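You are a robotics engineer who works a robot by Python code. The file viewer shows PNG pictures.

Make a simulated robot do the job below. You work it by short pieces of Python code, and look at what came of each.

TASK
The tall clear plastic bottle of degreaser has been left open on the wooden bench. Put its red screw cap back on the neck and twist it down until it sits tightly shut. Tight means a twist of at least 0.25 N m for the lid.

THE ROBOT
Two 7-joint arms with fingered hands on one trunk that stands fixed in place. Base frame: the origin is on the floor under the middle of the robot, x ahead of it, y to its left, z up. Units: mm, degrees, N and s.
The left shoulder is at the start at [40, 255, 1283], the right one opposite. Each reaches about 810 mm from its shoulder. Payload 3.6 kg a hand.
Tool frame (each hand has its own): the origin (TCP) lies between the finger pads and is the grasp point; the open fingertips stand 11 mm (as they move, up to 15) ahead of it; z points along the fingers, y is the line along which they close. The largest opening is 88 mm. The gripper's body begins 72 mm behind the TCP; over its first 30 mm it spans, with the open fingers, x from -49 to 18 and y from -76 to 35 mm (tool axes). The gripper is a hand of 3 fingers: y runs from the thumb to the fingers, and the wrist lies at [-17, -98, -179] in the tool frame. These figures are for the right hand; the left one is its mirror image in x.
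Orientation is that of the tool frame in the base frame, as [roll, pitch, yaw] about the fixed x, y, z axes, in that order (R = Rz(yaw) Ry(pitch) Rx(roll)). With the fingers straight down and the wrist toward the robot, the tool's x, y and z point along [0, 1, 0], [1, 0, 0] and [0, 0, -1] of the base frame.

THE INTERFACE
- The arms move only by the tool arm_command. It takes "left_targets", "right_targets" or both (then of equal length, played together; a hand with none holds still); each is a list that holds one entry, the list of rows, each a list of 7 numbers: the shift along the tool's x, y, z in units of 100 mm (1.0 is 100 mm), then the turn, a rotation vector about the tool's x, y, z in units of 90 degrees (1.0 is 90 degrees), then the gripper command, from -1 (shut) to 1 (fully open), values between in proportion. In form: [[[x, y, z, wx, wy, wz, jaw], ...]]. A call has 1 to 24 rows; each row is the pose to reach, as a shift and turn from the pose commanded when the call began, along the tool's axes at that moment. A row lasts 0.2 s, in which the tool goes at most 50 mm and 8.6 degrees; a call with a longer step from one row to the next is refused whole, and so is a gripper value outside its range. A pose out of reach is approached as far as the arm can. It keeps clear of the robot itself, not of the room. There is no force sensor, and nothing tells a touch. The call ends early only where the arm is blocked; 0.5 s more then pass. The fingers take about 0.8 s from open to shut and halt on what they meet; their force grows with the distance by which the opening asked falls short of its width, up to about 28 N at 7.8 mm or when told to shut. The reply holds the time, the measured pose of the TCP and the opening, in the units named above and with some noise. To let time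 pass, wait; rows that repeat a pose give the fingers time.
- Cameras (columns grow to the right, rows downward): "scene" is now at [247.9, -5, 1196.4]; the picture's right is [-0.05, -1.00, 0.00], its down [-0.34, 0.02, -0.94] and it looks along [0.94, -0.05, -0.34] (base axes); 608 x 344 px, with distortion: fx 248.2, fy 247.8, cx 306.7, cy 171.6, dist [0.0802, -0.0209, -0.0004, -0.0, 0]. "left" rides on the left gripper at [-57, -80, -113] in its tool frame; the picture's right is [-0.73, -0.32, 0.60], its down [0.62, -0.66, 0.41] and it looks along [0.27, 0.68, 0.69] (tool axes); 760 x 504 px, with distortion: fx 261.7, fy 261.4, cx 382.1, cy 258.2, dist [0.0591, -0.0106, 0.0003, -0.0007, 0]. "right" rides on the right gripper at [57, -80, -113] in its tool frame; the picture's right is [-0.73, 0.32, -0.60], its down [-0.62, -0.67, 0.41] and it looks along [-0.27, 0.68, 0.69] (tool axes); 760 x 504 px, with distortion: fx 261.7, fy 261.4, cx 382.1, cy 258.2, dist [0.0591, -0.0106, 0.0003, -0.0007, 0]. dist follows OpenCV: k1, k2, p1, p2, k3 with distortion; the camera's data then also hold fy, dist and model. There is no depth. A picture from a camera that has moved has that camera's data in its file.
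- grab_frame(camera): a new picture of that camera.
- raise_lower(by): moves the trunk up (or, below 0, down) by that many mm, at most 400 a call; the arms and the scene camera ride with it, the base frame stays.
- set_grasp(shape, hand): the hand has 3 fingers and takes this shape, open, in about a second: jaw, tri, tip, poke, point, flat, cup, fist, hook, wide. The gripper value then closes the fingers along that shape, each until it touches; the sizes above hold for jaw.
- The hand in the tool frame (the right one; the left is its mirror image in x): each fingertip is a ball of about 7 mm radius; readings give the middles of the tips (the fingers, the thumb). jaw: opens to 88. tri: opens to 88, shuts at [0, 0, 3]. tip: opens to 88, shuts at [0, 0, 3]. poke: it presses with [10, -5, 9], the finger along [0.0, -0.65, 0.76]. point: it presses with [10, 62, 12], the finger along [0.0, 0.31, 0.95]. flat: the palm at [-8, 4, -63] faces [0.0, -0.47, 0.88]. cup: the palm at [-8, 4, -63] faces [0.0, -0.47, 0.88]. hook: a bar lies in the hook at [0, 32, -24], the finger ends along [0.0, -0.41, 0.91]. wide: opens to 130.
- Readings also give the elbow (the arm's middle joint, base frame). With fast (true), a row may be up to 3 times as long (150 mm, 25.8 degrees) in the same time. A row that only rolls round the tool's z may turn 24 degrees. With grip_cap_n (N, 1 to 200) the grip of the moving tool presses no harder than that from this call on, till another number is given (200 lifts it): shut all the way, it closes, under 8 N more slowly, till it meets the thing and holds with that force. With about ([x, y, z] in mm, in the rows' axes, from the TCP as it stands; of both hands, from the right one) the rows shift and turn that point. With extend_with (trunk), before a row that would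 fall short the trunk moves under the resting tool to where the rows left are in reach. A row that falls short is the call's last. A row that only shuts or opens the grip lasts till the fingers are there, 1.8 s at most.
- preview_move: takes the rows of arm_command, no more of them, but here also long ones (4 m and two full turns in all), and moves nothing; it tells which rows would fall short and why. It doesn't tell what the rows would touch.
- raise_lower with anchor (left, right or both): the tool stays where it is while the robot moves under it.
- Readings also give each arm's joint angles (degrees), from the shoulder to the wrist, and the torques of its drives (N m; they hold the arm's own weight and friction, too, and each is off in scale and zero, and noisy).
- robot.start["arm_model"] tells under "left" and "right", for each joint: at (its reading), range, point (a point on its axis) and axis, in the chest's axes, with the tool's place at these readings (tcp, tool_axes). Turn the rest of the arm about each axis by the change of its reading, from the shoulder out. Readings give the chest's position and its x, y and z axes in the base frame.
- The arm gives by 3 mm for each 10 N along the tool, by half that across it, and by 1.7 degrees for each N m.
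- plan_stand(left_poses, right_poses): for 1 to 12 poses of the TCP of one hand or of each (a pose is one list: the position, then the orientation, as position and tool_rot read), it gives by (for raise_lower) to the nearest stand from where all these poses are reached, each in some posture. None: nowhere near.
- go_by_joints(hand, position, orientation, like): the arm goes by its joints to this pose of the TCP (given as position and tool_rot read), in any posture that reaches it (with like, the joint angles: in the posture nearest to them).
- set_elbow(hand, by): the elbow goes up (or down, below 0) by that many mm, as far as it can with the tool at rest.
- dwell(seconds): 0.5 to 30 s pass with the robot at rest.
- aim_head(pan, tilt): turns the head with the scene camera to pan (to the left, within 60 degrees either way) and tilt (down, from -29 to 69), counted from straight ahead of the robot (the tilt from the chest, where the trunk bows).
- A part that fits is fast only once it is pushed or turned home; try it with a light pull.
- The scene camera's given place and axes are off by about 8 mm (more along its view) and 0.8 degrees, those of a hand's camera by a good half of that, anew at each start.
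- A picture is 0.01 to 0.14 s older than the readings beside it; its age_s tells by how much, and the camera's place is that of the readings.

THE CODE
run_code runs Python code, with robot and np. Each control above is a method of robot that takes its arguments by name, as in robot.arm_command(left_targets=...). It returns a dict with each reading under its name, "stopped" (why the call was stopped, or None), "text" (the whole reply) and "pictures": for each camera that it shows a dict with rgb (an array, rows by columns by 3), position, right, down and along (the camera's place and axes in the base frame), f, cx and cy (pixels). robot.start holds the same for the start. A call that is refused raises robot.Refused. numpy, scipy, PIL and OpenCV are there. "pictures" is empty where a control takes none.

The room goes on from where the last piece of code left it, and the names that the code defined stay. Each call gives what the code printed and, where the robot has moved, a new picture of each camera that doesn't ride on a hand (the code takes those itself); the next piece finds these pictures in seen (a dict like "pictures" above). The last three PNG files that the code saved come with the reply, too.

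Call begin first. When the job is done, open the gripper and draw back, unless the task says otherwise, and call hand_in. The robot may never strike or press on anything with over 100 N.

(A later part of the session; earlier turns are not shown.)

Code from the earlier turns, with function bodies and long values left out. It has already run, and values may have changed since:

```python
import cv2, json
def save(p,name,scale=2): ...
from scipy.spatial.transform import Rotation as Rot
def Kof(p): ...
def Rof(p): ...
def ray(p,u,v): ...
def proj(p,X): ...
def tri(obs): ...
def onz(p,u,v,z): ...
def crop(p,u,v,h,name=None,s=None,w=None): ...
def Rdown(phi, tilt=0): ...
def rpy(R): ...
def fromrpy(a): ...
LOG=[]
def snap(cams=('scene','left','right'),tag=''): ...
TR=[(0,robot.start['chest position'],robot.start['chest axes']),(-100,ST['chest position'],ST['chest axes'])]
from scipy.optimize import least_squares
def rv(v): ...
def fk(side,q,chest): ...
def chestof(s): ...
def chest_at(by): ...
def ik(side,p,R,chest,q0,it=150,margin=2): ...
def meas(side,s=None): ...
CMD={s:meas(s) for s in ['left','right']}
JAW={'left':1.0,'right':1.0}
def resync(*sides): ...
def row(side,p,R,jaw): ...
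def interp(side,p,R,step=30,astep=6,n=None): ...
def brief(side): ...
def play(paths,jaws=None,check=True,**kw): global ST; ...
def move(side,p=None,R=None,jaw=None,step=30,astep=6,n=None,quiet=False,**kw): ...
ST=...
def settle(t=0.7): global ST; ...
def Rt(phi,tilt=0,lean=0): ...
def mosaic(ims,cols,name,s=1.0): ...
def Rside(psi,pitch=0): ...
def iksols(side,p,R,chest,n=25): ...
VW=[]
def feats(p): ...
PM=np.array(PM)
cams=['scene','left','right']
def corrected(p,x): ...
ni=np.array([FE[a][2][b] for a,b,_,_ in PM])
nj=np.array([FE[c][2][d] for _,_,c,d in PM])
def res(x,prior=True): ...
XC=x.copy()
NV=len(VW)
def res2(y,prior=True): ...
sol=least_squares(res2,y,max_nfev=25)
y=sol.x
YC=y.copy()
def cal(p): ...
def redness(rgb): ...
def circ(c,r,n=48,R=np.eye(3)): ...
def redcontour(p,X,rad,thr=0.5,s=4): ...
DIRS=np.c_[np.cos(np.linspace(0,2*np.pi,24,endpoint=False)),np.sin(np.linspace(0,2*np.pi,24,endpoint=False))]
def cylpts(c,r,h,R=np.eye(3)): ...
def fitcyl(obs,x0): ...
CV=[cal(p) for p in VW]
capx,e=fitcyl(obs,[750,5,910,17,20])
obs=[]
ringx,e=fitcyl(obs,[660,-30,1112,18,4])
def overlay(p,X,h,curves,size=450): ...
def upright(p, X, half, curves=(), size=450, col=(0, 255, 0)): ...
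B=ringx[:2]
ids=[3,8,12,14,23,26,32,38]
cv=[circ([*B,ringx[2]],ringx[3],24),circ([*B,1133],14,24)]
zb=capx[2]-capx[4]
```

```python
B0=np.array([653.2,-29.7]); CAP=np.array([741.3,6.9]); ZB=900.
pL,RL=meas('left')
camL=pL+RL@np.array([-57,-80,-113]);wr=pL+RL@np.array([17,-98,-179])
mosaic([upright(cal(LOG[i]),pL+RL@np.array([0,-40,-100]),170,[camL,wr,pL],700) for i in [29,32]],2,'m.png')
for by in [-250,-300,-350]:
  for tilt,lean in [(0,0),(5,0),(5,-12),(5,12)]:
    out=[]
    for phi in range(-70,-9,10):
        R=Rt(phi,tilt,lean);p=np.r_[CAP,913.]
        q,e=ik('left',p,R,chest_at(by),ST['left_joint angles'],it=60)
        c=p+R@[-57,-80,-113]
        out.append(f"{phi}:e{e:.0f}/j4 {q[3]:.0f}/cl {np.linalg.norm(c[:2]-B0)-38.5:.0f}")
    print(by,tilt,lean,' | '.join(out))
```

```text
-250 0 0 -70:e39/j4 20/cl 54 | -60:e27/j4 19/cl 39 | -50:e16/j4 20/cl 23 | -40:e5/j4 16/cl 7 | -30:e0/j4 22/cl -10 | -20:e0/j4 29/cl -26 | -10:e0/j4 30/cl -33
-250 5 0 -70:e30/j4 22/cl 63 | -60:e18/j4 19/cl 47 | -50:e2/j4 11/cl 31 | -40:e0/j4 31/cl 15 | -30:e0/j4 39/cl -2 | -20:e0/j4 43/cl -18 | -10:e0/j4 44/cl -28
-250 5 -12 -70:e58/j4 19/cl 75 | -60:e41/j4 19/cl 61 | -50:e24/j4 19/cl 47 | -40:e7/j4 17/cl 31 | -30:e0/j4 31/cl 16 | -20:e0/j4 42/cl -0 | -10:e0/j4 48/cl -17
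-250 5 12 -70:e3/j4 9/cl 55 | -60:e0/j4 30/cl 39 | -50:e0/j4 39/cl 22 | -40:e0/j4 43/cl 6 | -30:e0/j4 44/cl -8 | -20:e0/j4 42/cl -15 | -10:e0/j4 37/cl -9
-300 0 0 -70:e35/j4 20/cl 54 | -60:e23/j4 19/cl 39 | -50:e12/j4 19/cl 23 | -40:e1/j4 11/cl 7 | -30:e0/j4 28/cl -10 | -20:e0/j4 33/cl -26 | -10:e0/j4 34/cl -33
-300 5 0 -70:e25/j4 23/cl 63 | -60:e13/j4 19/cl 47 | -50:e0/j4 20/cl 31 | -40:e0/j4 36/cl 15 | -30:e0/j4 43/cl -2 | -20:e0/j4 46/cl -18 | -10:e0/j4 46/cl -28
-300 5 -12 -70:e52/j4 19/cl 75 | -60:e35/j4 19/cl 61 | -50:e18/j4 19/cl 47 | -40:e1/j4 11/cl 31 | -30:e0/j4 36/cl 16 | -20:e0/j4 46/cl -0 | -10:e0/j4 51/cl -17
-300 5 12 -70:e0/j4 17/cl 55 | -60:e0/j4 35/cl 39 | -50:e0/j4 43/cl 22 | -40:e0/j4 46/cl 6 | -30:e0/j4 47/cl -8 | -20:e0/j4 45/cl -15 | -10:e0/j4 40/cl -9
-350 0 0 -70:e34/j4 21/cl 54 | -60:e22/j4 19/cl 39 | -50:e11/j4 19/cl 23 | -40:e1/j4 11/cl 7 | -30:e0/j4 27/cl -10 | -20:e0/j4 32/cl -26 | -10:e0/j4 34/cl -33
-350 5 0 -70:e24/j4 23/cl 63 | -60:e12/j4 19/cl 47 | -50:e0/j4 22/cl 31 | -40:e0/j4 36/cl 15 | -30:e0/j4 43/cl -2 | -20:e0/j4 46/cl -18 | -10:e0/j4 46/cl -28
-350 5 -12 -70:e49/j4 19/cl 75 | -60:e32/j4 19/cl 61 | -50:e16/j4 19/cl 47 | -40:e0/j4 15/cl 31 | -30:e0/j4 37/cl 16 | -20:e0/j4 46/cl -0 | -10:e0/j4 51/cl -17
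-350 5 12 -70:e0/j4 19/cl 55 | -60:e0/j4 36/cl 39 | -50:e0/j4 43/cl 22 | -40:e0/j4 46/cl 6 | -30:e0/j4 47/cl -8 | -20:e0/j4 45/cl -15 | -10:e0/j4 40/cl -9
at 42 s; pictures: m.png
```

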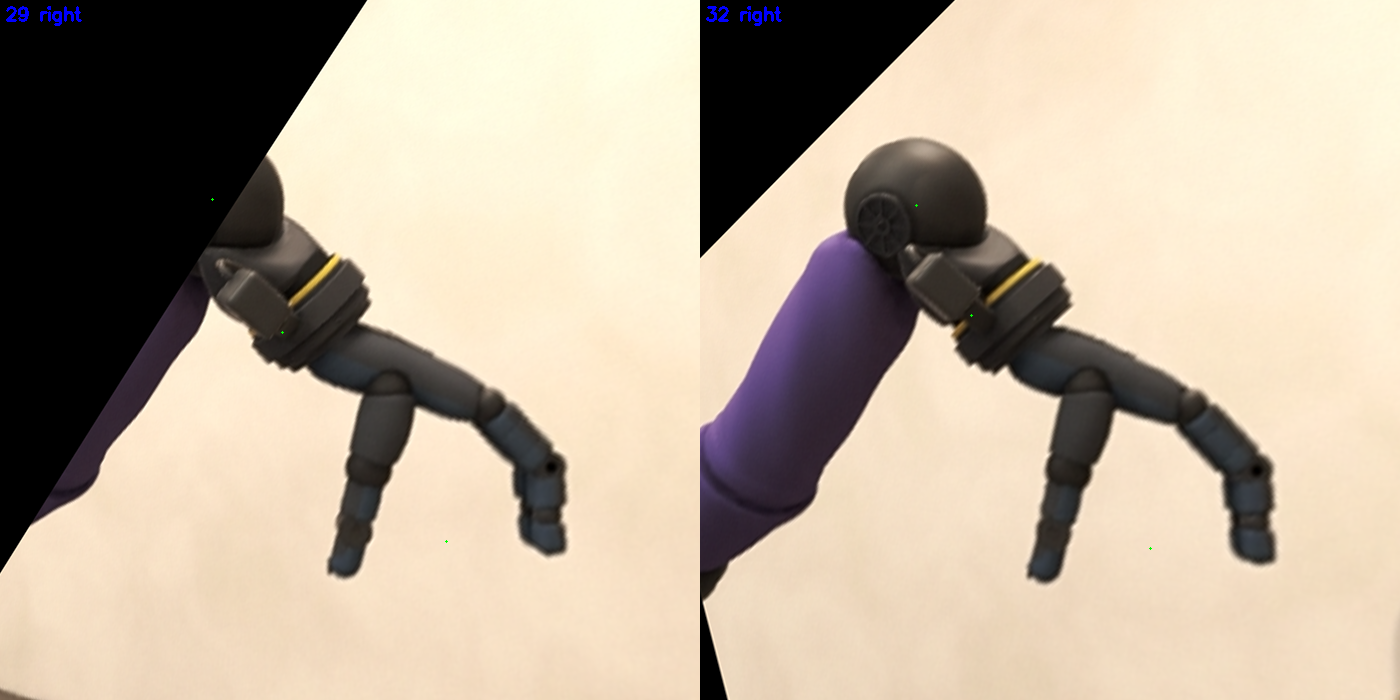

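```python
def grip(side,jaw,n=1,**kw):
    ok=play({side:[CMD[side]]*n},{side:jaw},check=False,**kw)
    print(side,'jaw',round(jaw,3),'gap',ST[side+'_finger_gap'],ST[side+'_fingertips'],'t',ST['t']); return ok
ims=[]
for j in [0.7,0.4,0.1,-0.1,-0.3,-0.5]:
    grip('left',j); 
    if j in (0.1,-0.3):
        settle(0.5);A=snap(tag='fingers');pL,RL=meas('left');T=pL+np.array(ST['left_fingertips'])@RL.T
        ims+=[upright(cal(A['right']),pL+RL@[0,0,-25],60,[T],500),upright(cal(A['scene']),pL+RL@[0,0,-25],60,[T],500),overlay(cal(A['left']),pL,110,[T],500)]
mosaic(ims,3,'m.png')
grip('left',0.3)
```

```text
left jaw 0.7 gap 75.3 [[-10.5, 44.9, 3.1], [10.0, 45.2, 3.4], [-0.2, -44.5, 3.8]] t 42.3
left jaw 0.4 gap 60.6 [[-9.6, 37.2, 4.3], [10.2, 36.8, 4.3], [-0.2, -36.7, 3.1]] t 43.4
left jaw 0.1 gap 47.6 [[-10.1, 30.8, 3.9], [9.7, 30.8, 3.7], [-0.4, -31.3, 1.7]] t 44.7
left jaw -0.1 gap 39.1 [[-9.8, 26.3, 3.5], [9.8, 27.1, 3.0], [-0.3, -27.2, 1.7]] t 46.1
left jaw -0.3 gap 28.0 [[-9.7, 21.3, 3.0], [10.1, 21.1, 3.4], [0.2, -18.6, 2.2]] t 47.0
left jaw -0.5 gap 20.4 [[-9.9, 17.5, 3.3], [10.5, 18.3, 3.2], [0.4, -17.2, 2.0]] t 48.5
left jaw 0.3 gap 55.9 [[-9.7, 35.9, 2.9], [9.6, 35.5, 3.6], [-0.1, -36.4, 3.1]] t 49.5
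at 50 s; pictures: scene, m.png
```

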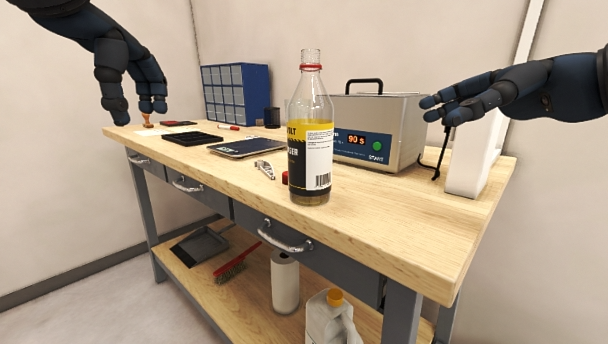

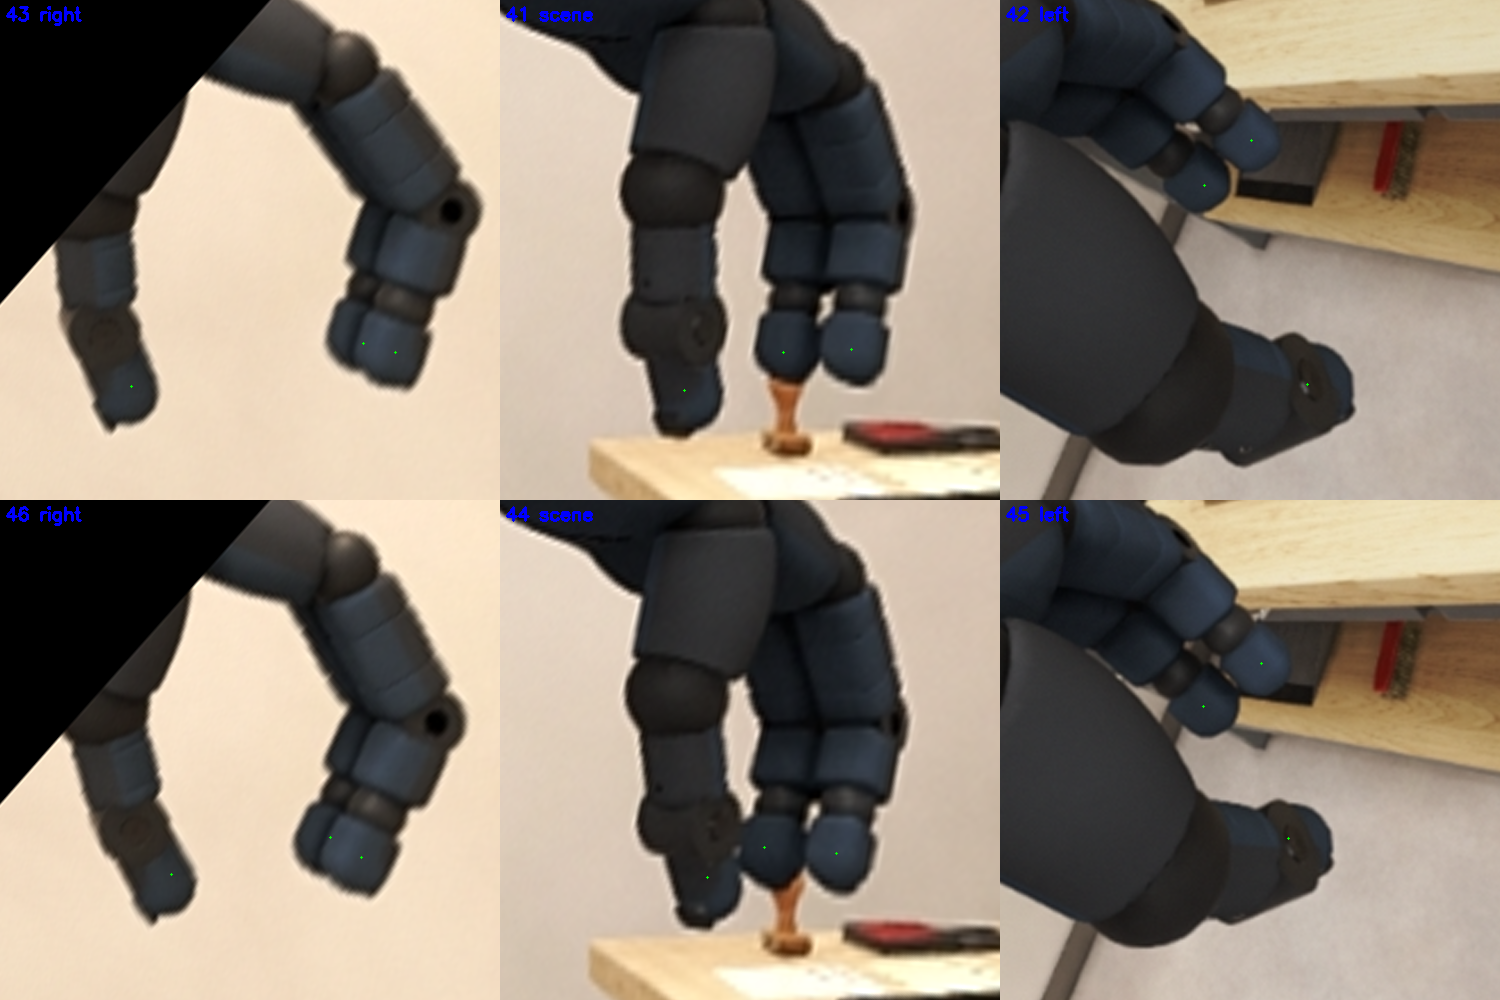

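```python
ok=move('left',[640,170,1020],Rt(-55,8,8))
ok=ok and move('right',[540,-185,1040],Rside(85,10))
if ok:
    ST=robot.raise_lower(by=-110,anchor='both'); print(ST['text'])
```

```text
left: p=[ 640.5  166.6 1019.8] err=[ 0.5 -3.4 -0.2] rot_err=[-0.31  0.05 -0.05] gap=56.3 q=[66.8, 25.5, -34.6, 80.4, 62.7, -76.4, -24.9] tq=[21.18, 2.95, 3.59, 4.48, 0.07, 0.51, 0.01] chest=[48.5, -0.8, 1178.5]
right: p=[ 541.  -187.4 1040.9] err=[ 1.  -2.4  0.9] rot_err=[-0.31 -0.08 -0.09] gap=87.8 q=[47.0, 62.1, -50.4, 110.2, -73.4, 11.8, -135.2] tq=[10.51, 5.99, 5.52, 1.05, -0.03, -0.75, 0.21] chest=[48.6, -0.9, 1178.5]
t: 56.2
left_position: [639.4, 168.5, 1020.5]
left_tool_rot: [171.8, -8.1, 36.1]
left_finger_gap: 56.3
left_shape: jaw
left_fingertips: [[-9.7, 35.9, 2.9], [9.6, 35.5, 3.6], [-0.1, -36.4, 3.1]]
left_joint angles: [82.1, 26.7, -31.6, 88.0, 66.3, -89.3, -15.6]
left_joint torques: [20.57, 1.56, 3.39, 3.36, -0.03, 0.54, 0.04]
left_elbow: [379.1, 381.1, 994.4]
right_position: [538.8, -185.5, 1042.2]
right_tool_rot: [179.4, -79.6, 85.5]
right_finger_gap: 87.8
right_shape: jaw
right_fingertips: [[10.9, 51.9, 2.7], [-9.4, 51.2, 2.9], [0.0, -51.4, 0.6]]
right_joint angles: [68.8, 72.5, -53.3, 123.3, -94.7, 17.0, -97.3]
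right_joint torques: [8.82, 4.35, 5.33, -0.8, 0.02, -1.08, 0.1]
right_elbow: [206.6, -545.4, 1019.1]
trunk travel left (down, up): [-210.0, 547.0]
chest position: [86.1, -0.1, 1069.7]
chest axes: [[0.9766, 0.0001, -0.2149], [0.0, 1.0, 0.0005], [0.2149, -0.0005, 0.9766]]
head pan, tilt: [-2.8, 19.7]
at 56 s; pictures: scene
```

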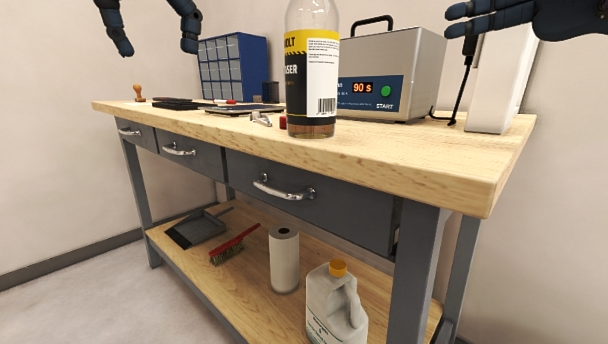

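```python
print(seen['scene']['position'])
TR.append((-215,ST['chest position'],ST['chest axes']))
ST=robot.raise_lower(by=-80,anchor='both'); print(ST['stopped'],brief('left'),brief('right'),ST['chest axes'],ST['right_elbow'],ST['left_elbow'],sep='\n')
TR.append((-295,ST['chest position'],ST['chest axes']))
ST=robot.aim_head(pan=0,tilt=-3); settle(); print(brief('left'));print(brief('right'))
A=snap(tag='low');print(A['scene']['position'],A['scene']['along'])
for tilt,lean in [(0,0),(0,8),(0,14),(4,0),(4,8)]:
    out=[]
    for phi in range(-80,-39,10):
        R=Rt(phi,tilt,lean);p=np.r_[CAP,916.]
        q,e=ik('left',p,R,chestof(ST),ST['left_joint angles'],it=60)
        c=p+R@[-57,-80,-113]
        out.append(f"{phi}:e{e:.0f}/j4 {q[3]:.0f}/cl {np.linalg.norm(c[:2]-B0)-38.5:.0f}")
    print(tilt,lean,' | '.join(out))
```

```text
[280.3  -5.5 966.4]
None
left: p=[ 639.4  168.3 1020.2] err=[-0.6 -1.7  0.2] rot_err=[ 0.01 -0.22 -0.04] gap=56.3 q=[97.0, 25.4, -28.8, 89.4, 69.8, -99.2, -9.5] tq=[20.5, 1.31, 3.02, 2.01, -0.02, 0.56, -0.01] chest=[122.0, -0.1, 987.9]
right: p=[ 540.6 -186.1 1041.1] err=[ 0.6 -1.1  1.1] rot_err=[-0.31 -0.08 -0.09] gap=87.8 q=[81.5, 75.2, -44.4, 128.8, -92.5, 28.2, -86.7] tq=[8.24, 3.85, 4.91, -1.62, -0.09, -0.98, 0.15] chest=[122.0, -0.1, 987.9]
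[[0.9514, 0.0002, -0.3081], [0.0, 1.0, 0.0005], [0.3081, -0.0005, 0.9514]]
[234.1, -554.6, 956.9]
[422.8, 378.0, 954.3]
left: p=[ 639.5  168.3 1020. ] err=[-0.5 -1.7  0. ] rot_err=[ 0.01 -0.22 -0.04] gap=56.3 q=[97.0, 25.4, -28.8, 89.4, 69.7, -99.2, -9.5] tq=[21.01, 1.21, 2.87, 1.82, -0.01, 0.57, 0.0] chest=[122.0, -0.1, 987.9]
right: p=[ 540.6 -186.1 1041. ] err=[ 0.6 -1.1  1. ] rot_err=[-0.3   0.01 -0.2 ] gap=87.8 q=[81.5, 75.2, -44.4, 128.8, -92.5, 28.1, -86.7] tq=[8.63, 4.01, 4.86, -1.61, -0.07, -0.97, 0.12] chest=[122.0, -0.1, 987.9]
[296.6  -0.6 870.7] [ 0.92 -0.   -0.39]
0 0 -80:e25/j4 4/cl 69 | -70:e12/j4 4/cl 54 | -60:e0/j4 22/cl 39 | -50:e0/j4 37/cl 23 | -40:e0/j4 45/cl 7
0 8 -80:e5/j4 6/cl 64 | -70:e0/j4 30/cl 49 | -60:e0/j4 40/cl 33 | -50:e0/j4 47/cl 16 | -40:e0/j4 50/cl -0
0 14 -80:e0/j4 33/cl 63 | -70:e0/j4 43/cl 47 | -60:e0/j4 49/cl 30 | -50:e0/j4 52/cl 14 | -40:e0/j4 54/cl -2
4 0 -80:e20/j4 4/cl 76 | -70:e3/j4 10/cl 61 | -60:e0/j4 34/cl 46 | -50:e0/j4 45/cl 30 | -40:e0/j4 52/cl 13
4 8 -80:e0/j4 16/cl 71 | -70:e0/j4 38/cl 56 | -60:e0/j4 47/cl 39 | -50:e0/j4 53/cl 23 | -40:e0/j4 57/cl 6
at 60 s; pictures: scene
```

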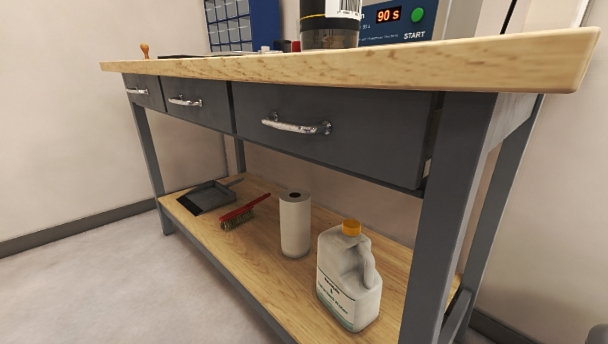

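```python
ST=robot.aim_head(pan=0,tilt=-25)
RG=Rt(-61,1.5,4)
ok=move('left',[700,80,975],RG,jaw=0.3)
ok=ok and move('left',[*CAP,956],RG,step=15)
settle(1.0);print(brief('left'))
A=snap(tag='hovercap')
pl=cal(A['left']);c=redcontour(pl,[*CAP,910],22)
obs=[(cal(p),redcontour(cal(p),[*CAP,910],25)) for p in VW if p['cam']=='left']
print(fitcyl(obs+[(pl,c)],capx))
pL,RL=meas('left');T=pL+np.array(ST['left_fingertips'])@RL.T;print(T)
cv=[circ(capx[:3],16.3,36),circ([*CAP,900],16.3,36),T]
mosaic([overlay(pl,[*CAP,910],70,cv,600),upright(cal(A['scene']),[680,20,990],150,cv,600),upright(cal(A['right']),[680,20,1020],150,cv,600)],3,'m.png')
save(A['left'],'left.png',1.5)
```

```text
left: p=[700.2  76.  974.1] err=[ 0.2 -4.  -0.9] rot_err=[ 0.17  0.32 -0.08] gap=56.3 q=[103.3, 8.9, -37.4, 60.8, 66.1, -93.4, -21.6] tq=[23.14, 0.91, 2.66, 3.89, 0.07, 0.55, 0.08] chest=[122.2, -0.4, 987.9]
left: p=[740.6   7.6 957.3] err=[-0.7  0.7  1.3] rot_err=[0.13 0.18 0.01] gap=56.3 q=[112.7, -5.4, -43.4, 30.0, 67.1, -80.8, -31.7] tq=[24.94, 0.27, 2.15, 4.16, 0.2, 0.45, -0.01] chest=[122.9, -1.1, 987.4]
left: p=[741.1   6.3 957.6] err=[-0.2 -0.6  1.6] rot_err=[ 0.27  0.15 -0.08] gap=56.3 q=[112.8, -5.5, -43.3, 29.9, 67.1, -80.8, -31.7] tq=[24.63, 0.67, 1.76, 4.34, 0.14, 0.41, 0.01] chest=[122.9, -1.2, 987.4]
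(array([740.8 ,   7.18, 920.8 ,  15.87,  19.95]), array([0.14, 0.14, 0.18, 0.12, 0.19, 0.26, 0.32, 0.21, 0.21, 0.59]))
[[750.2  -29.76 954.78]
 [766.89 -20.07 955.42]
 [723.64  38.15 953.74]]
at 66 s; pictures: scene, m.png, left.png
```

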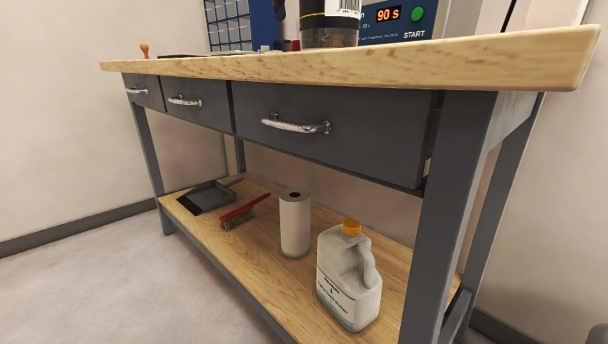

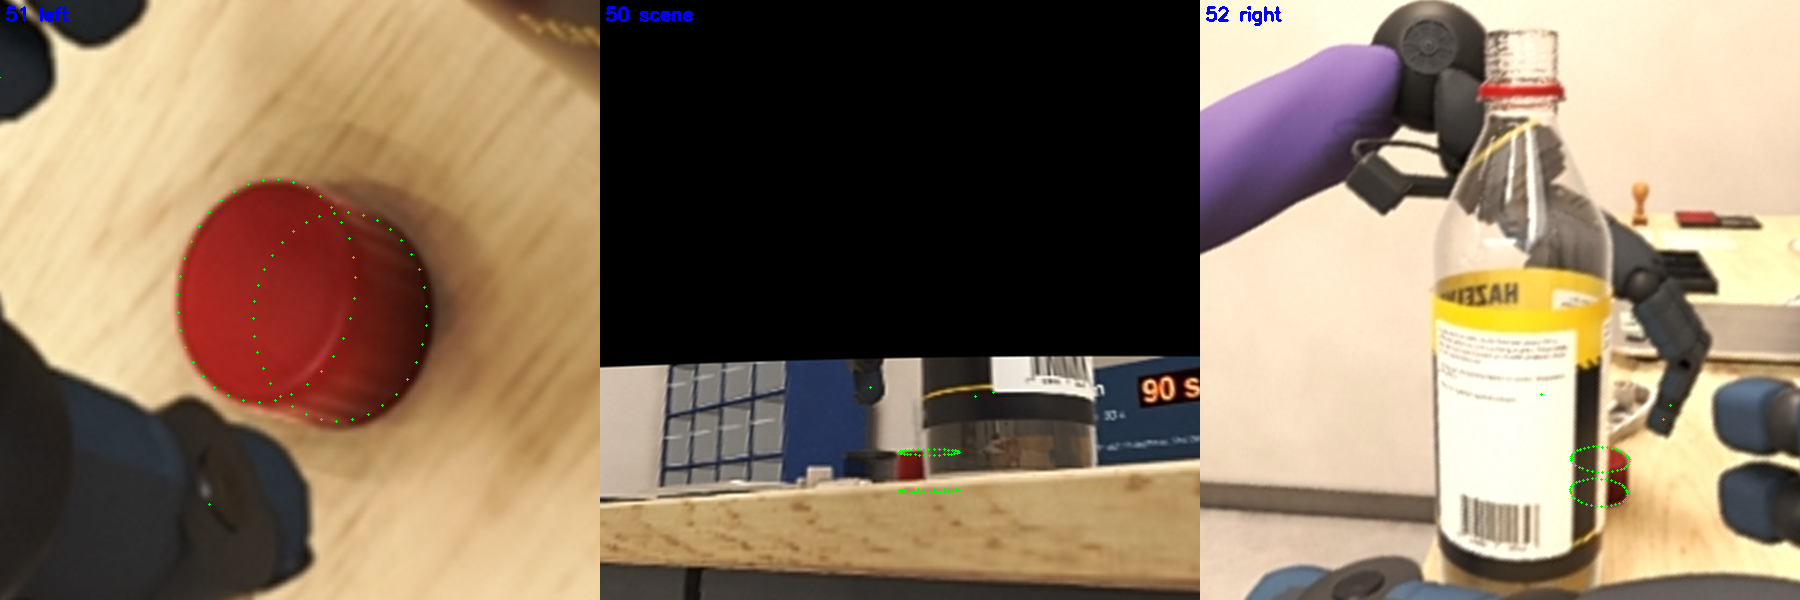

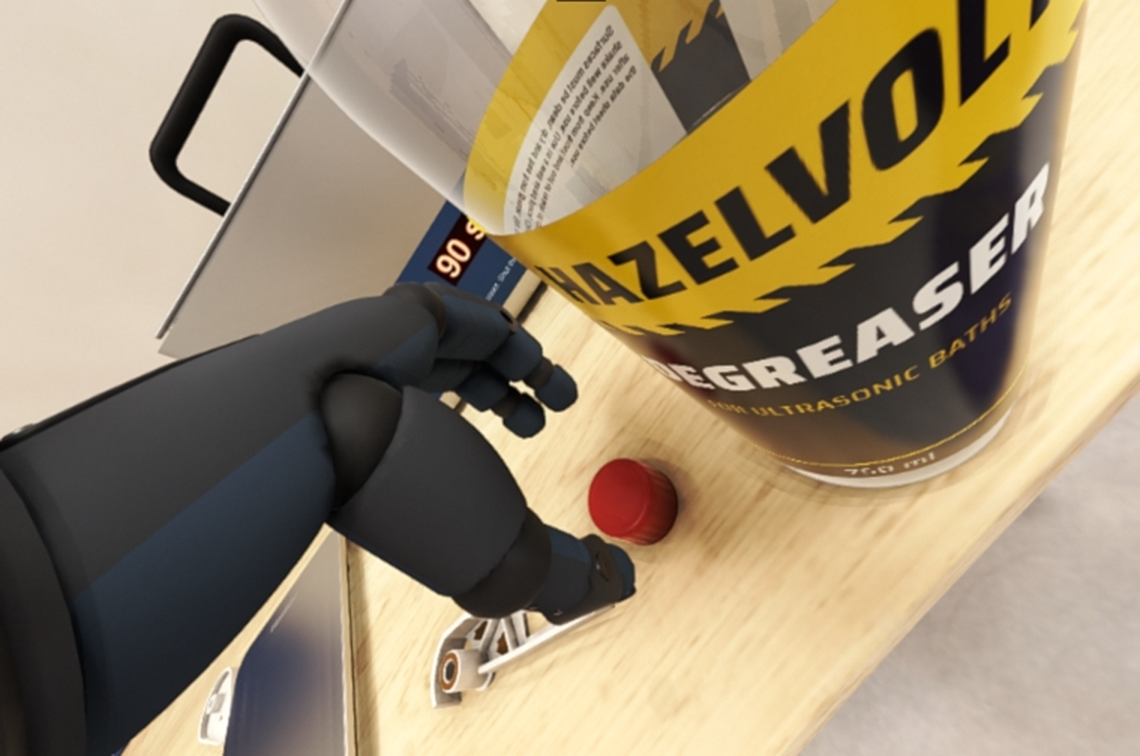

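```python
tgt=np.r_[np.array([741.0,7.1])-0.8*RG[:2,1],915.5]
move('left',tgt+[0,0,8],RG,jaw=0.2,step=10); settle(0.7); print(brief('left'))
err=meas('left')[0]-CMD['left'][0]
move('left',tgt-err,RG,step=4); settle(0.7); print(brief('left'))
A=snap(tag='atcap');pl=cal(A['left'])
pL,RL=meas('left');T=pL+np.array(ST['left_fingertips'])@RL.T;print(T)
cv=[circ(capx[:3],16.3,36),circ([*CAP,900],16.3,36),T]
mosaic([overlay(pl,[*CAP,910],90,cv,600),upright(cal(A['scene']),[741,7,920],50,cv,600),upright(cal(A['right']),[741,7,920],60,cv,600)],3,'m.png')
```

```text
left: p=[740.8   4.6 924.3] err=[ 0.19 -3.2   0.8 ] rot_err=[0.18 0.1  0.01] gap=52.1 q=[110.6, -0.8, -56.8, 36.7, 78.3, -75.4, -28.2] tq=[24.89, 0.69, 2.68, 3.19, 0.19, 0.41, -0.1] chest=[122.8, -0.6, 985.9]
left: p=[740.8   4.8 924.4] err=[ 0.19 -3.    0.9 ] rot_err=[ 0.08  0.27 -0.09] gap=52.1 q=[110.6, -0.7, -56.8, 36.8, 78.2, -75.4, -28.2] tq=[24.82, 1.37, 2.52, 3.13, 0.15, 0.42, -0.04] chest=[122.8, -0.6, 985.9]
left: p=[739.4   8.9 913.4] err=[-1.02 -1.9  -1.2 ] rot_err=[0.09 0.05 0.  ] gap=52.1 q=[108.9, 0.7, -57.0, 39.6, 77.7, -74.9, -27.3] tq=[24.62, -0.01, 3.1, 2.76, 0.21, 0.46, -0.02] chest=[122.8, -0.5, 985.9]
left: p=[739.2   8.7 913.6] err=[-1.22 -2.1  -1.  ] rot_err=[ 0.13  0.18 -0.09] gap=52.1 q=[108.9, 0.6, -56.9, 39.6, 77.7, -74.9, -27.3] tq=[24.51, -0.03, 2.99, 3.07, 0.15, 0.41, 0.03] chest=[122.8, -0.5, 985.9]
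[[746.25 -25.76 910.84]
 [764.07 -15.31 912.33]
 [723.24  37.84 909.65]]
at 70 s; pictures: scene, m.png
```

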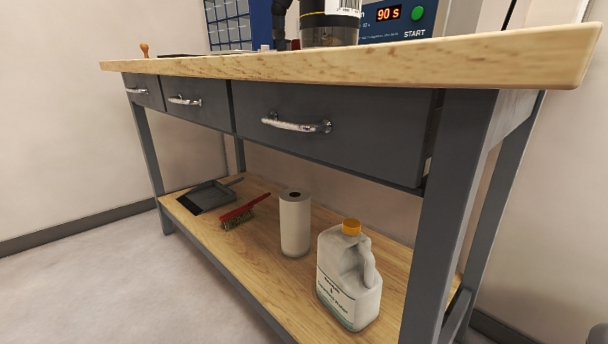

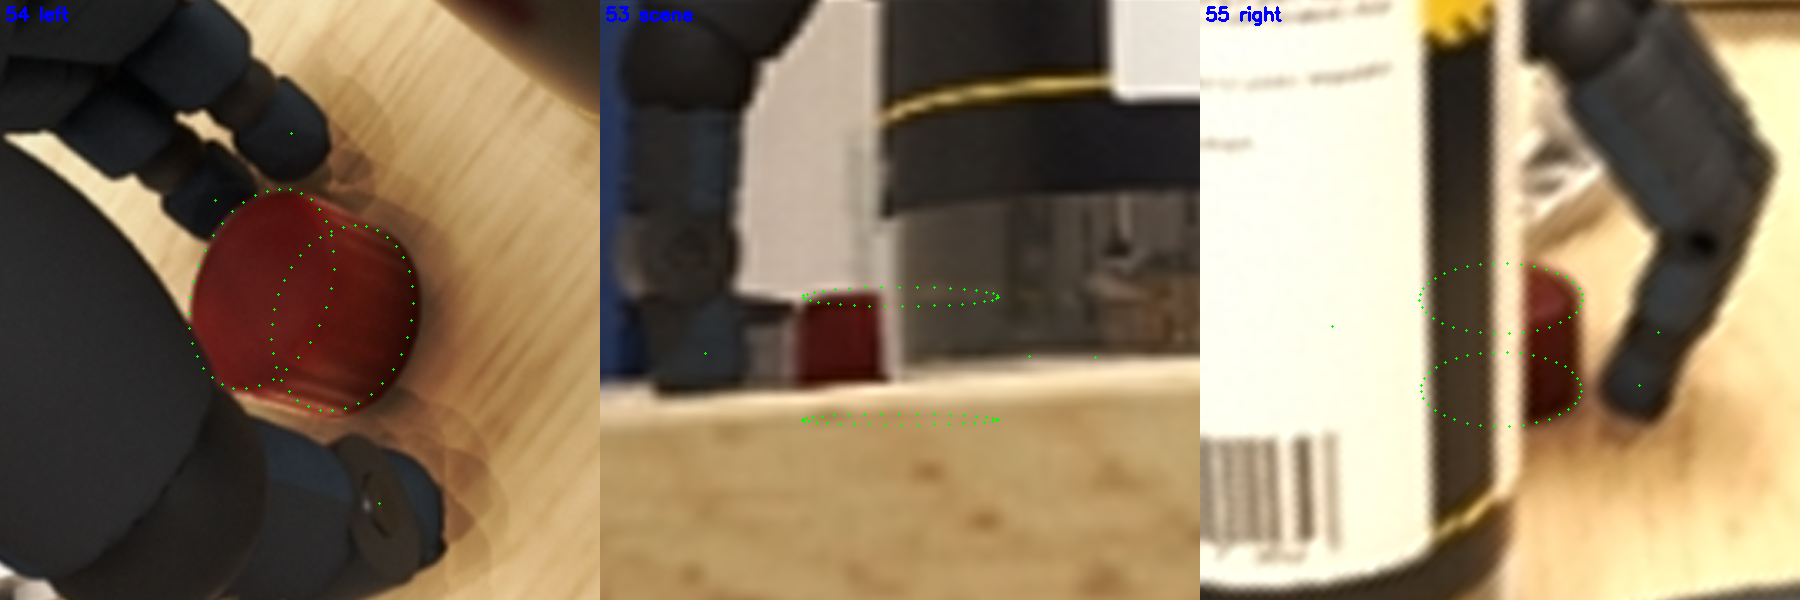

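```python
def servo(side,p,R=None,tol=0.7,it=4,gain=0.8):
    p=np.array(p,float)
    for k in range(it):
        pm,Rm=meas(side); e=p-pm
        w=np.zeros(3) if R is None else Rot.from_matrix(R@Rm.T).as_rotvec()
        if np.linalg.norm(e)<tol and np.degrees(np.linalg.norm(w))<0.4: break
        move(side,CMD[side][0]+gain*e,rv(gain*w)@CMD[side][1],quiet=True,check=False); settle(0.5)
    print('servo',k,meas(side)[0]-p,brief(side))
servo('left',tgt+[0,0,0.5])
grip('left',-0.05); 
grip('left',-1,grip_cap_n=12); settle(0.5); print(brief('left'),ST['left_fingertips'])
A=snap(tag='gripcap');pl=cal(A['left'])
pL,RL=meas('left');T=pL+np.array(ST['left_fingertips'])@RL.T;print(T)
cv=[circ(capx[:3],16.3,36),circ([*CAP,900],16.3,36),T]
mosaic([overlay(pl,[*CAP,910],90,cv,600),upright(cal(A['scene']),[741,7,920],50,cv,600),upright(cal(A['right']),[741,7,920],60,cv,600)],3,'m.png')
```

```text
servo 3 [-1.21 -1.   -0.8 ] left: p=[739.4   6.8 915.2] err=[-0.9  -3.6   0.04] rot_err=[ 0.13  0.18 -0.09] gap=52.1 q=[109.2, 0.1, -56.8, 38.7, 77.7, -75.0, -27.6] tq=[24.72, 0.93, 2.62, 3.42, 0.17, 0.44, -0.03] chest=[122.8, -0.6, 985.9]
left jaw -0.05 gap 41.2 [[-10.6, 28.2, 2.8], [10.0, 28.1, 3.1], [0.0, -27.9, 2.2]] t 75.3
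left jaw -1 gap 29.1 [[-10.4, 20.2, 3.5], [9.9, 20.3, 3.1], [0.3, -22.9, 1.4]] t 76.4
left: p=[739.4   6.7 915.1] err=[-0.9  -3.7  -0.06] rot_err=[ 0.13  0.18 -0.09] gap=26.6 q=[109.2, 0.1, -56.8, 38.8, 77.7, -75.0, -27.6] tq=[24.76, 0.73, 2.51, 3.28, 0.16, 0.41, 0.01] chest=[122.8, -0.6, 985.9] [[-10.4, 20.2, 3.5], [9.9, 20.3, 3.1], [1.0, -21.5, 1.7]]
[[740.34 -15.96 911.36]
 [758.07  -6.24 913.14]
 [730.    26.02 912.99]]
at 77 s; pictures: scene, m.png
```

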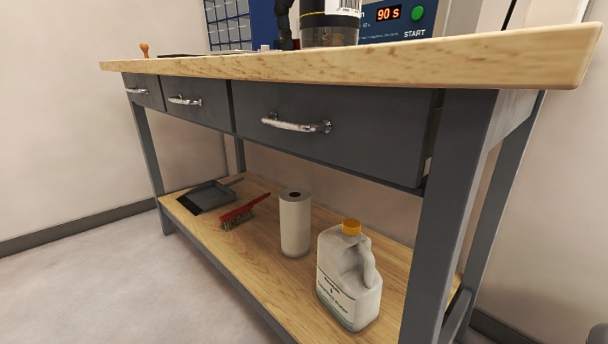

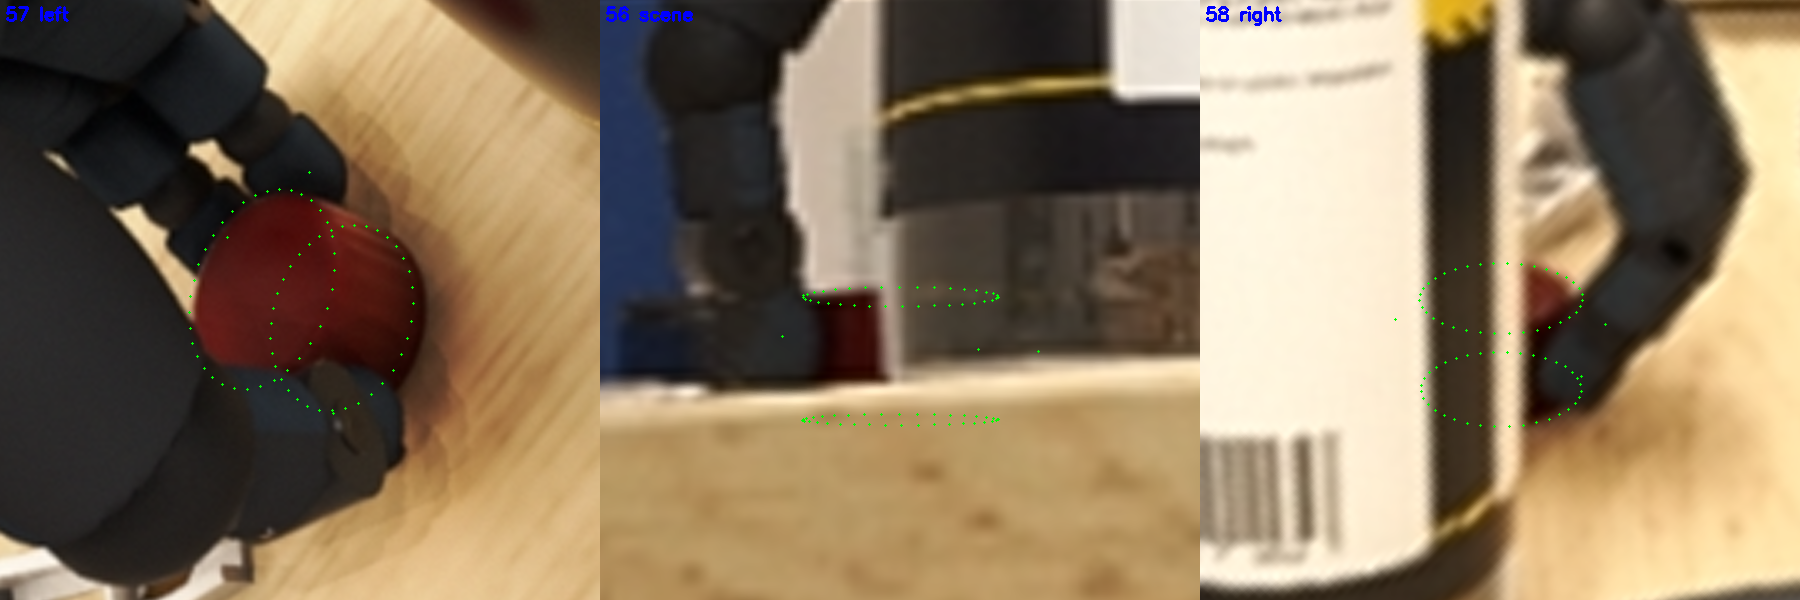

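```python
RGm=meas('left')[1].copy(); pGm=meas('left')[0].copy()
ok=move('left',CMD['left'][0]+[-3,5,40],step=10)
ok=ok and move('left',[690,100,985],step=20)
ok=ok and move('left',[630,140,1030],Rt(-45,5,4),step=25)
settle(0.7);A=snap(tag='lifted');pl=cal(A['left'])
pL,RL=meas('left');T=pL+np.array(ST['left_fingertips'])@RL.T;print(ST['left_fingertips'])
ct=RGm.T@(np.r_[CAP,920.8]-pGm); Rc=RGm.T
def capcurves(ct,Rc,r=16.3,h=20.7):
    pL,RL=meas('left'); c=pL+RL@ct;R=RL@Rc; return [circ(c,r,36,R),circ(c-h*R[:,2],r,36,R)]
cv=capcurves(ct,Rc)+[T]
mosaic([overlay(pl,pL,90,cv,600),upright(cal(A['scene']),pL,50,cv,600),upright(cal(A['right']),pL,50,cv,600)],3,'m.png')
```

```text
left: p=[736.4  12.6 958.4] err=[-0.9  -2.8   3.24] rot_err=[ 0.13  0.18 -0.09] gap=26.6 q=[114.0, -1.2, -55.0, 34.6, 78.4, -78.5, -28.7] tq=[24.31, 0.38, 2.35, 2.76, 0.13, 0.42, -0.02] chest=[122.7, -0.6, 985.9]
left: p=[690.1  98.1 986.3] err=[ 0.1 -1.9  1.3] rot_err=[ 0.13  0.18 -0.09] gap=26.4 q=[109.8, 18.2, -52.5, 64.3, 82.0, -87.0, -18.4] tq=[23.45, 0.11, 3.34, 2.38, 0.07, 0.44, -0.01] chest=[122.8, -0.2, 985.8]
left: p=[ 631.4  137.5 1030.8] err=[ 1.4 -2.5  0.8] rot_err=[-0.12 -0.   -0.06] gap=26.4 q=[110.1, 30.2, -49.2, 88.9, 78.3, -91.1, 8.5] tq=[19.78, 0.95, 4.07, 0.54, -0.12, 0.49, 0.0] chest=[122.5, -0.9, 985.4]
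[[-9.9, 20.6, 4.5], [9.8, 20.6, 3.9], [1.0, -21.5, 1.7]]
at 83 s; pictures: scene, m.png
```

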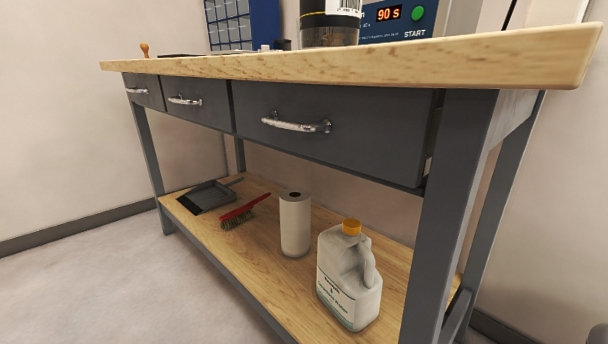

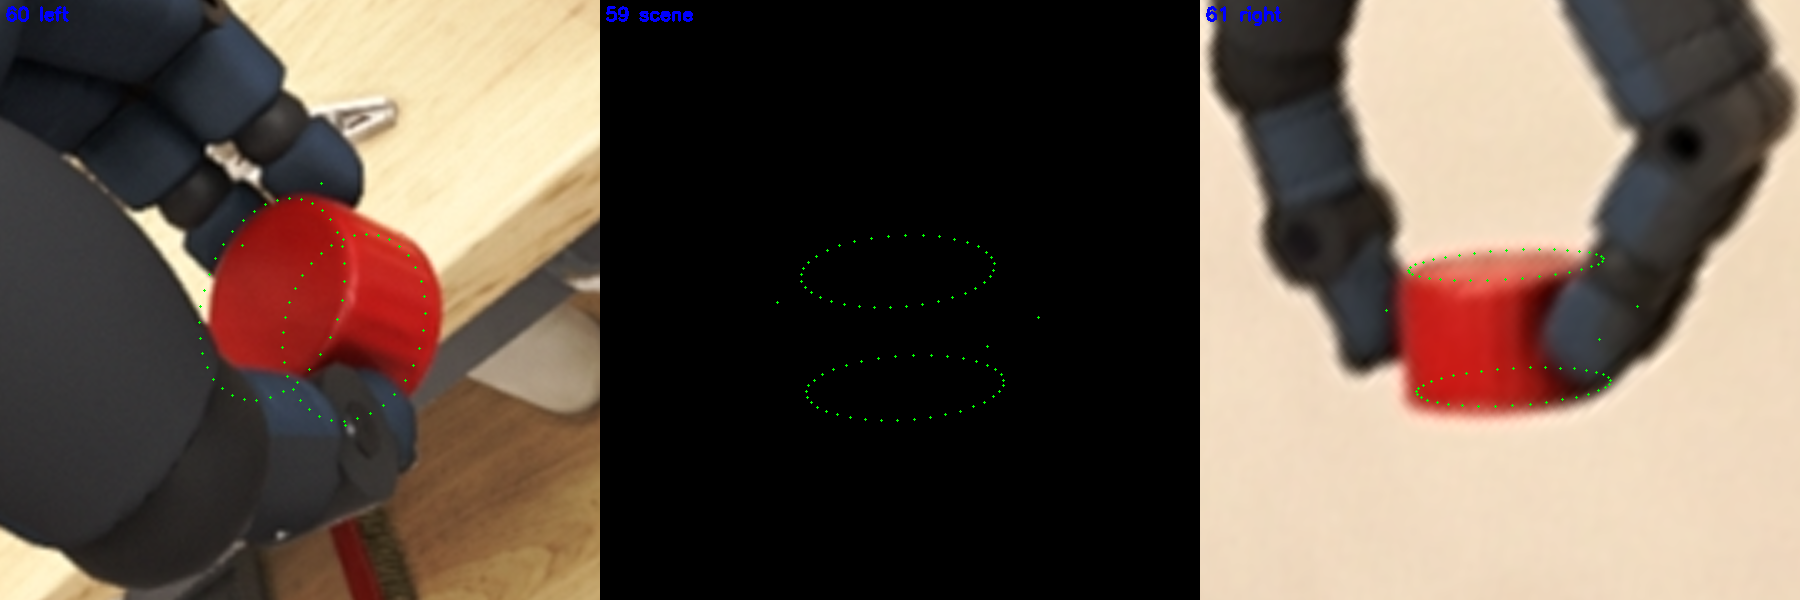

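```python
ST=robot.raise_lower(by=200,anchor='right'); print(ST['stopped']); 
ST=robot.aim_head(pan=-4,tilt=3); settle(1.0); print(ST['text'])
print(CMD['left'][0],CMD['right'][0])
```

```text
None
t: 88.5
left_position: [630.4, 137.0, 1230.6]
left_tool_rot: [174.7, -4.2, 45.3]
left_finger_gap: 26.8
left_shape: jaw
left_fingertips: [[-10.3, 19.9, 2.7], [10.3, 19.6, 3.1], [-0.5, -22.8, 2.3]]
left_joint angles: [96.0, 17.4, -38.8, 66.5, 65.0, -92.9, -8.0]
left_joint torques: [22.84, 0.14, 3.0, 2.79, -0.01, 0.51, 0.03]
left_elbow: [363.4, 328.3, 1206.3]
right_position: [539.2, -186.4, 1041.7]
right_tool_rot: [179.9, -79.9, 85.1]
right_finger_gap: 87.8
right_shape: jaw
right_fingertips: [[10.9, 51.9, 2.7], [-9.4, 51.2, 2.9], [0.0, -51.4, 0.6]]
right_joint angles: [44.8, 61.1, -49.2, 109.1, -70.8, 12.2, -139.2]
right_joint torques: [10.59, 6.03, 5.41, 1.08, 0.06, -0.77, 0.16]
right_elbow: [182.0, -515.1, 1061.9]
trunk travel left (down, up): [-330.0, 427.0]
chest position: [45.5, -1.1, 1187.3]
chest axes: [[0.9938, 0.0001, -0.1112], [0.0, 1.0, 0.0006], [0.1112, -0.0006, 0.9938]]
head pan, tilt: [-3.9, 3.0]
[ 630.  140. 1030.] [ 540. -185. 1040.]
at 89 s; pictures: scene
```

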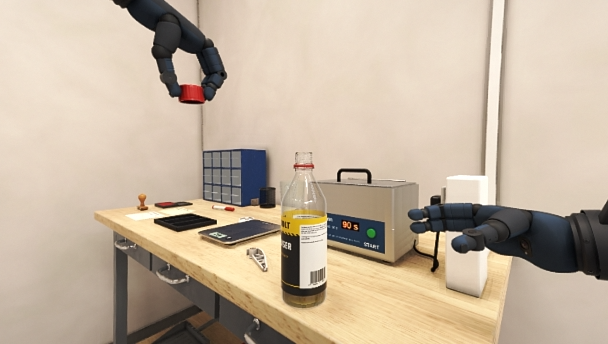

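```python
CMD['left']=(CMD['left'][0]+[0,0,200],CMD['left'][1])
RB=Rside(95); PB=np.r_[B0,1018.]
ST=robot.set_grasp(shape='wide',hand='right'); print(ST['right_finger_gap'],ST['right_fingertips']); JAW['right']=1.0
ok=move('right',PB-RB[:,2]*105,RB,step=20); settle(0.8); print(brief('right'),ST['right_elbow'])
A=snap(tag='prebottle')
pR,RR_=meas('right');T=pR+np.array(ST['right_fingertips'])@RR_.T;print(T)
cv=[circ([*B0,z],38.5,48) for z in (900,1018)]+[circ([*B0,1120.7],17,24),T]
mosaic([upright(cal(A['right']),[*B0,1040],130,cv,600),upright(cal(A['scene']),[650,-110,1020],200,cv,600),upright(cal(A['left']),[650,-60,1020],170,cv,600)],3,'m.png')
```

```text
129.8 [[10.7, 72.2, -10.3], [-9.7, 72.2, -10.8], [0.7, -70.8, -11.6]]
right: p=[ 660.4 -135.8 1019.8] err=[-1.95 -1.5   1.8 ] rot_err=[-0.09 -0.18 -0.3 ] gap=129.8 q=[51.8, 22.7, -29.2, 60.0, -59.4, 46.6, -172.4] tq=[16.01, 2.81, 2.76, 3.04, 0.43, -0.42, 0.15] chest=[45.9, -0.0, 1188.3]
right: p=[ 660.5 -136.  1019.8] err=[-1.85 -1.7   1.8 ] rot_err=[-0.08 -0.29 -0.3 ] gap=129.8 q=[51.8, 22.7, -29.2, 60.0, -59.4, 46.6, -172.4] tq=[16.05, 2.34, 2.75, 3.31, 0.49, -0.34, 0.15] chest=[46.0, -0.0, 1188.3] [288.3, -363.4, 1000.2]
[[ 733.25 -140.33 1030.87]
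 [ 733.39 -140.86 1010.47]
 [ 589.98 -154.44 1019.07]]
at 93 s; pictures: scene, m.png
```

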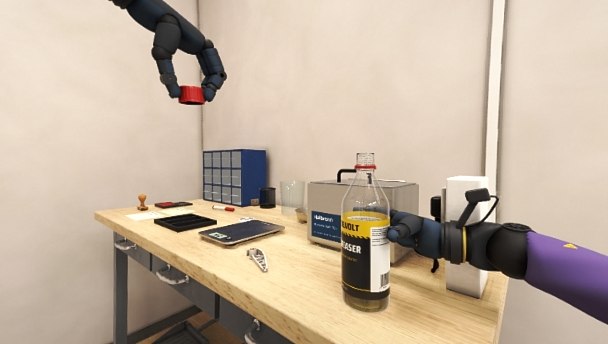

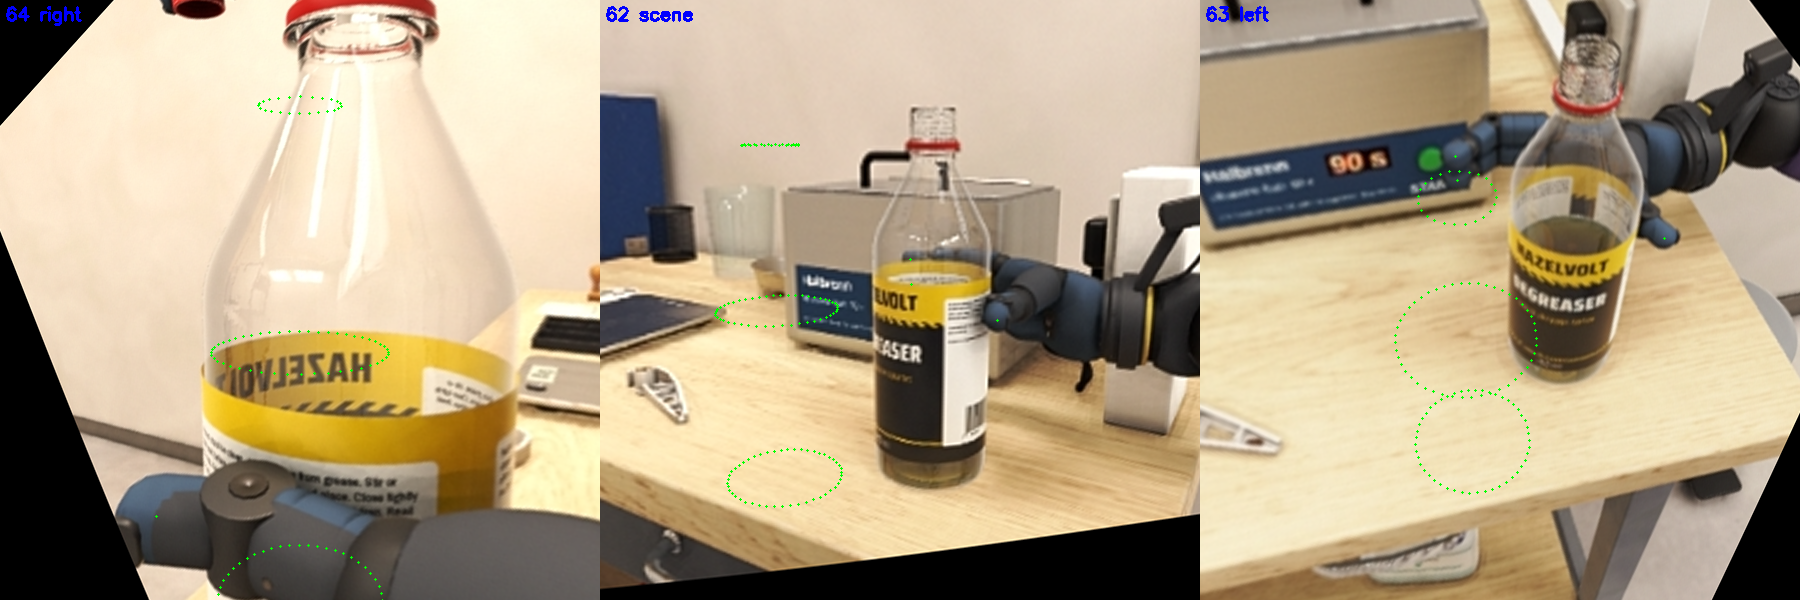

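```python
def ringfit(A,guess,use=('scene','left','right')):
    obs=[]
    for c in use:
        p=cal(A[c]); k=redcontour(p,guess,25,0.4)
        if k is not None: obs.append((p,k))
    def f(x): return np.concatenate([(proj(p,cylpts(x[:3],17.0,3.2))@DIRS.T).max(0)-(c@DIRS.T).max(0) for p,c in obs])
    s=least_squares(f,guess,loss='soft_l1',f_scale=0.5); return s.x,np.round(f(s.x).reshape(len(obs),-1).std(1),2)
A1=A
print(ringfit(A1,[655,-135,1121]))
settle(2.0);A=snap(tag='bottlemoved')
rx,e=ringfit(A,[655,-135,1121]);print(rx,e);print(brief('right'),ST['right_fingertips'])
B=rx[:2]
cv=[circ([*B,z],38.5,48) for z in (900,1018)]+[circ(rx,17,24)]
mosaic([upright(cal(A['right']),[*B,1060],130,cv,600),upright(cal(A['scene']),[*B,1020],150,cv,600),upright(cal(A['left']),[*B,1020],130,cv,600)],3,'m.png')
save(A['left'],'left.png',2);save(A['right'],'right.png',1.5)
```

```text
(array([ 640. , -128.1, 1121.7]), array([0.49, 1.77, 4.28]))
[ 639.99 -128.08 1121.79] [0.46 1.9  4.27]
right: p=[ 660.5 -136.  1019.8] err=[-1.85 -1.7   1.8 ] rot_err=[-0.08 -0.29 -0.3 ] gap=130.0 q=[51.8, 22.7, -29.2, 60.0, -59.4, 46.7, -172.5] tq=[16.1, 2.53, 2.75, 3.05, 0.51, -0.32, 0.11] chest=[46.0, -0.0, 1188.3] [[10.7, 72.2, -10.3], [-9.7, 72.2, -10.8], [1.3, -72.4, -12.3]]
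at 95 s; pictures: scene, m.png, left.png, right.png
```

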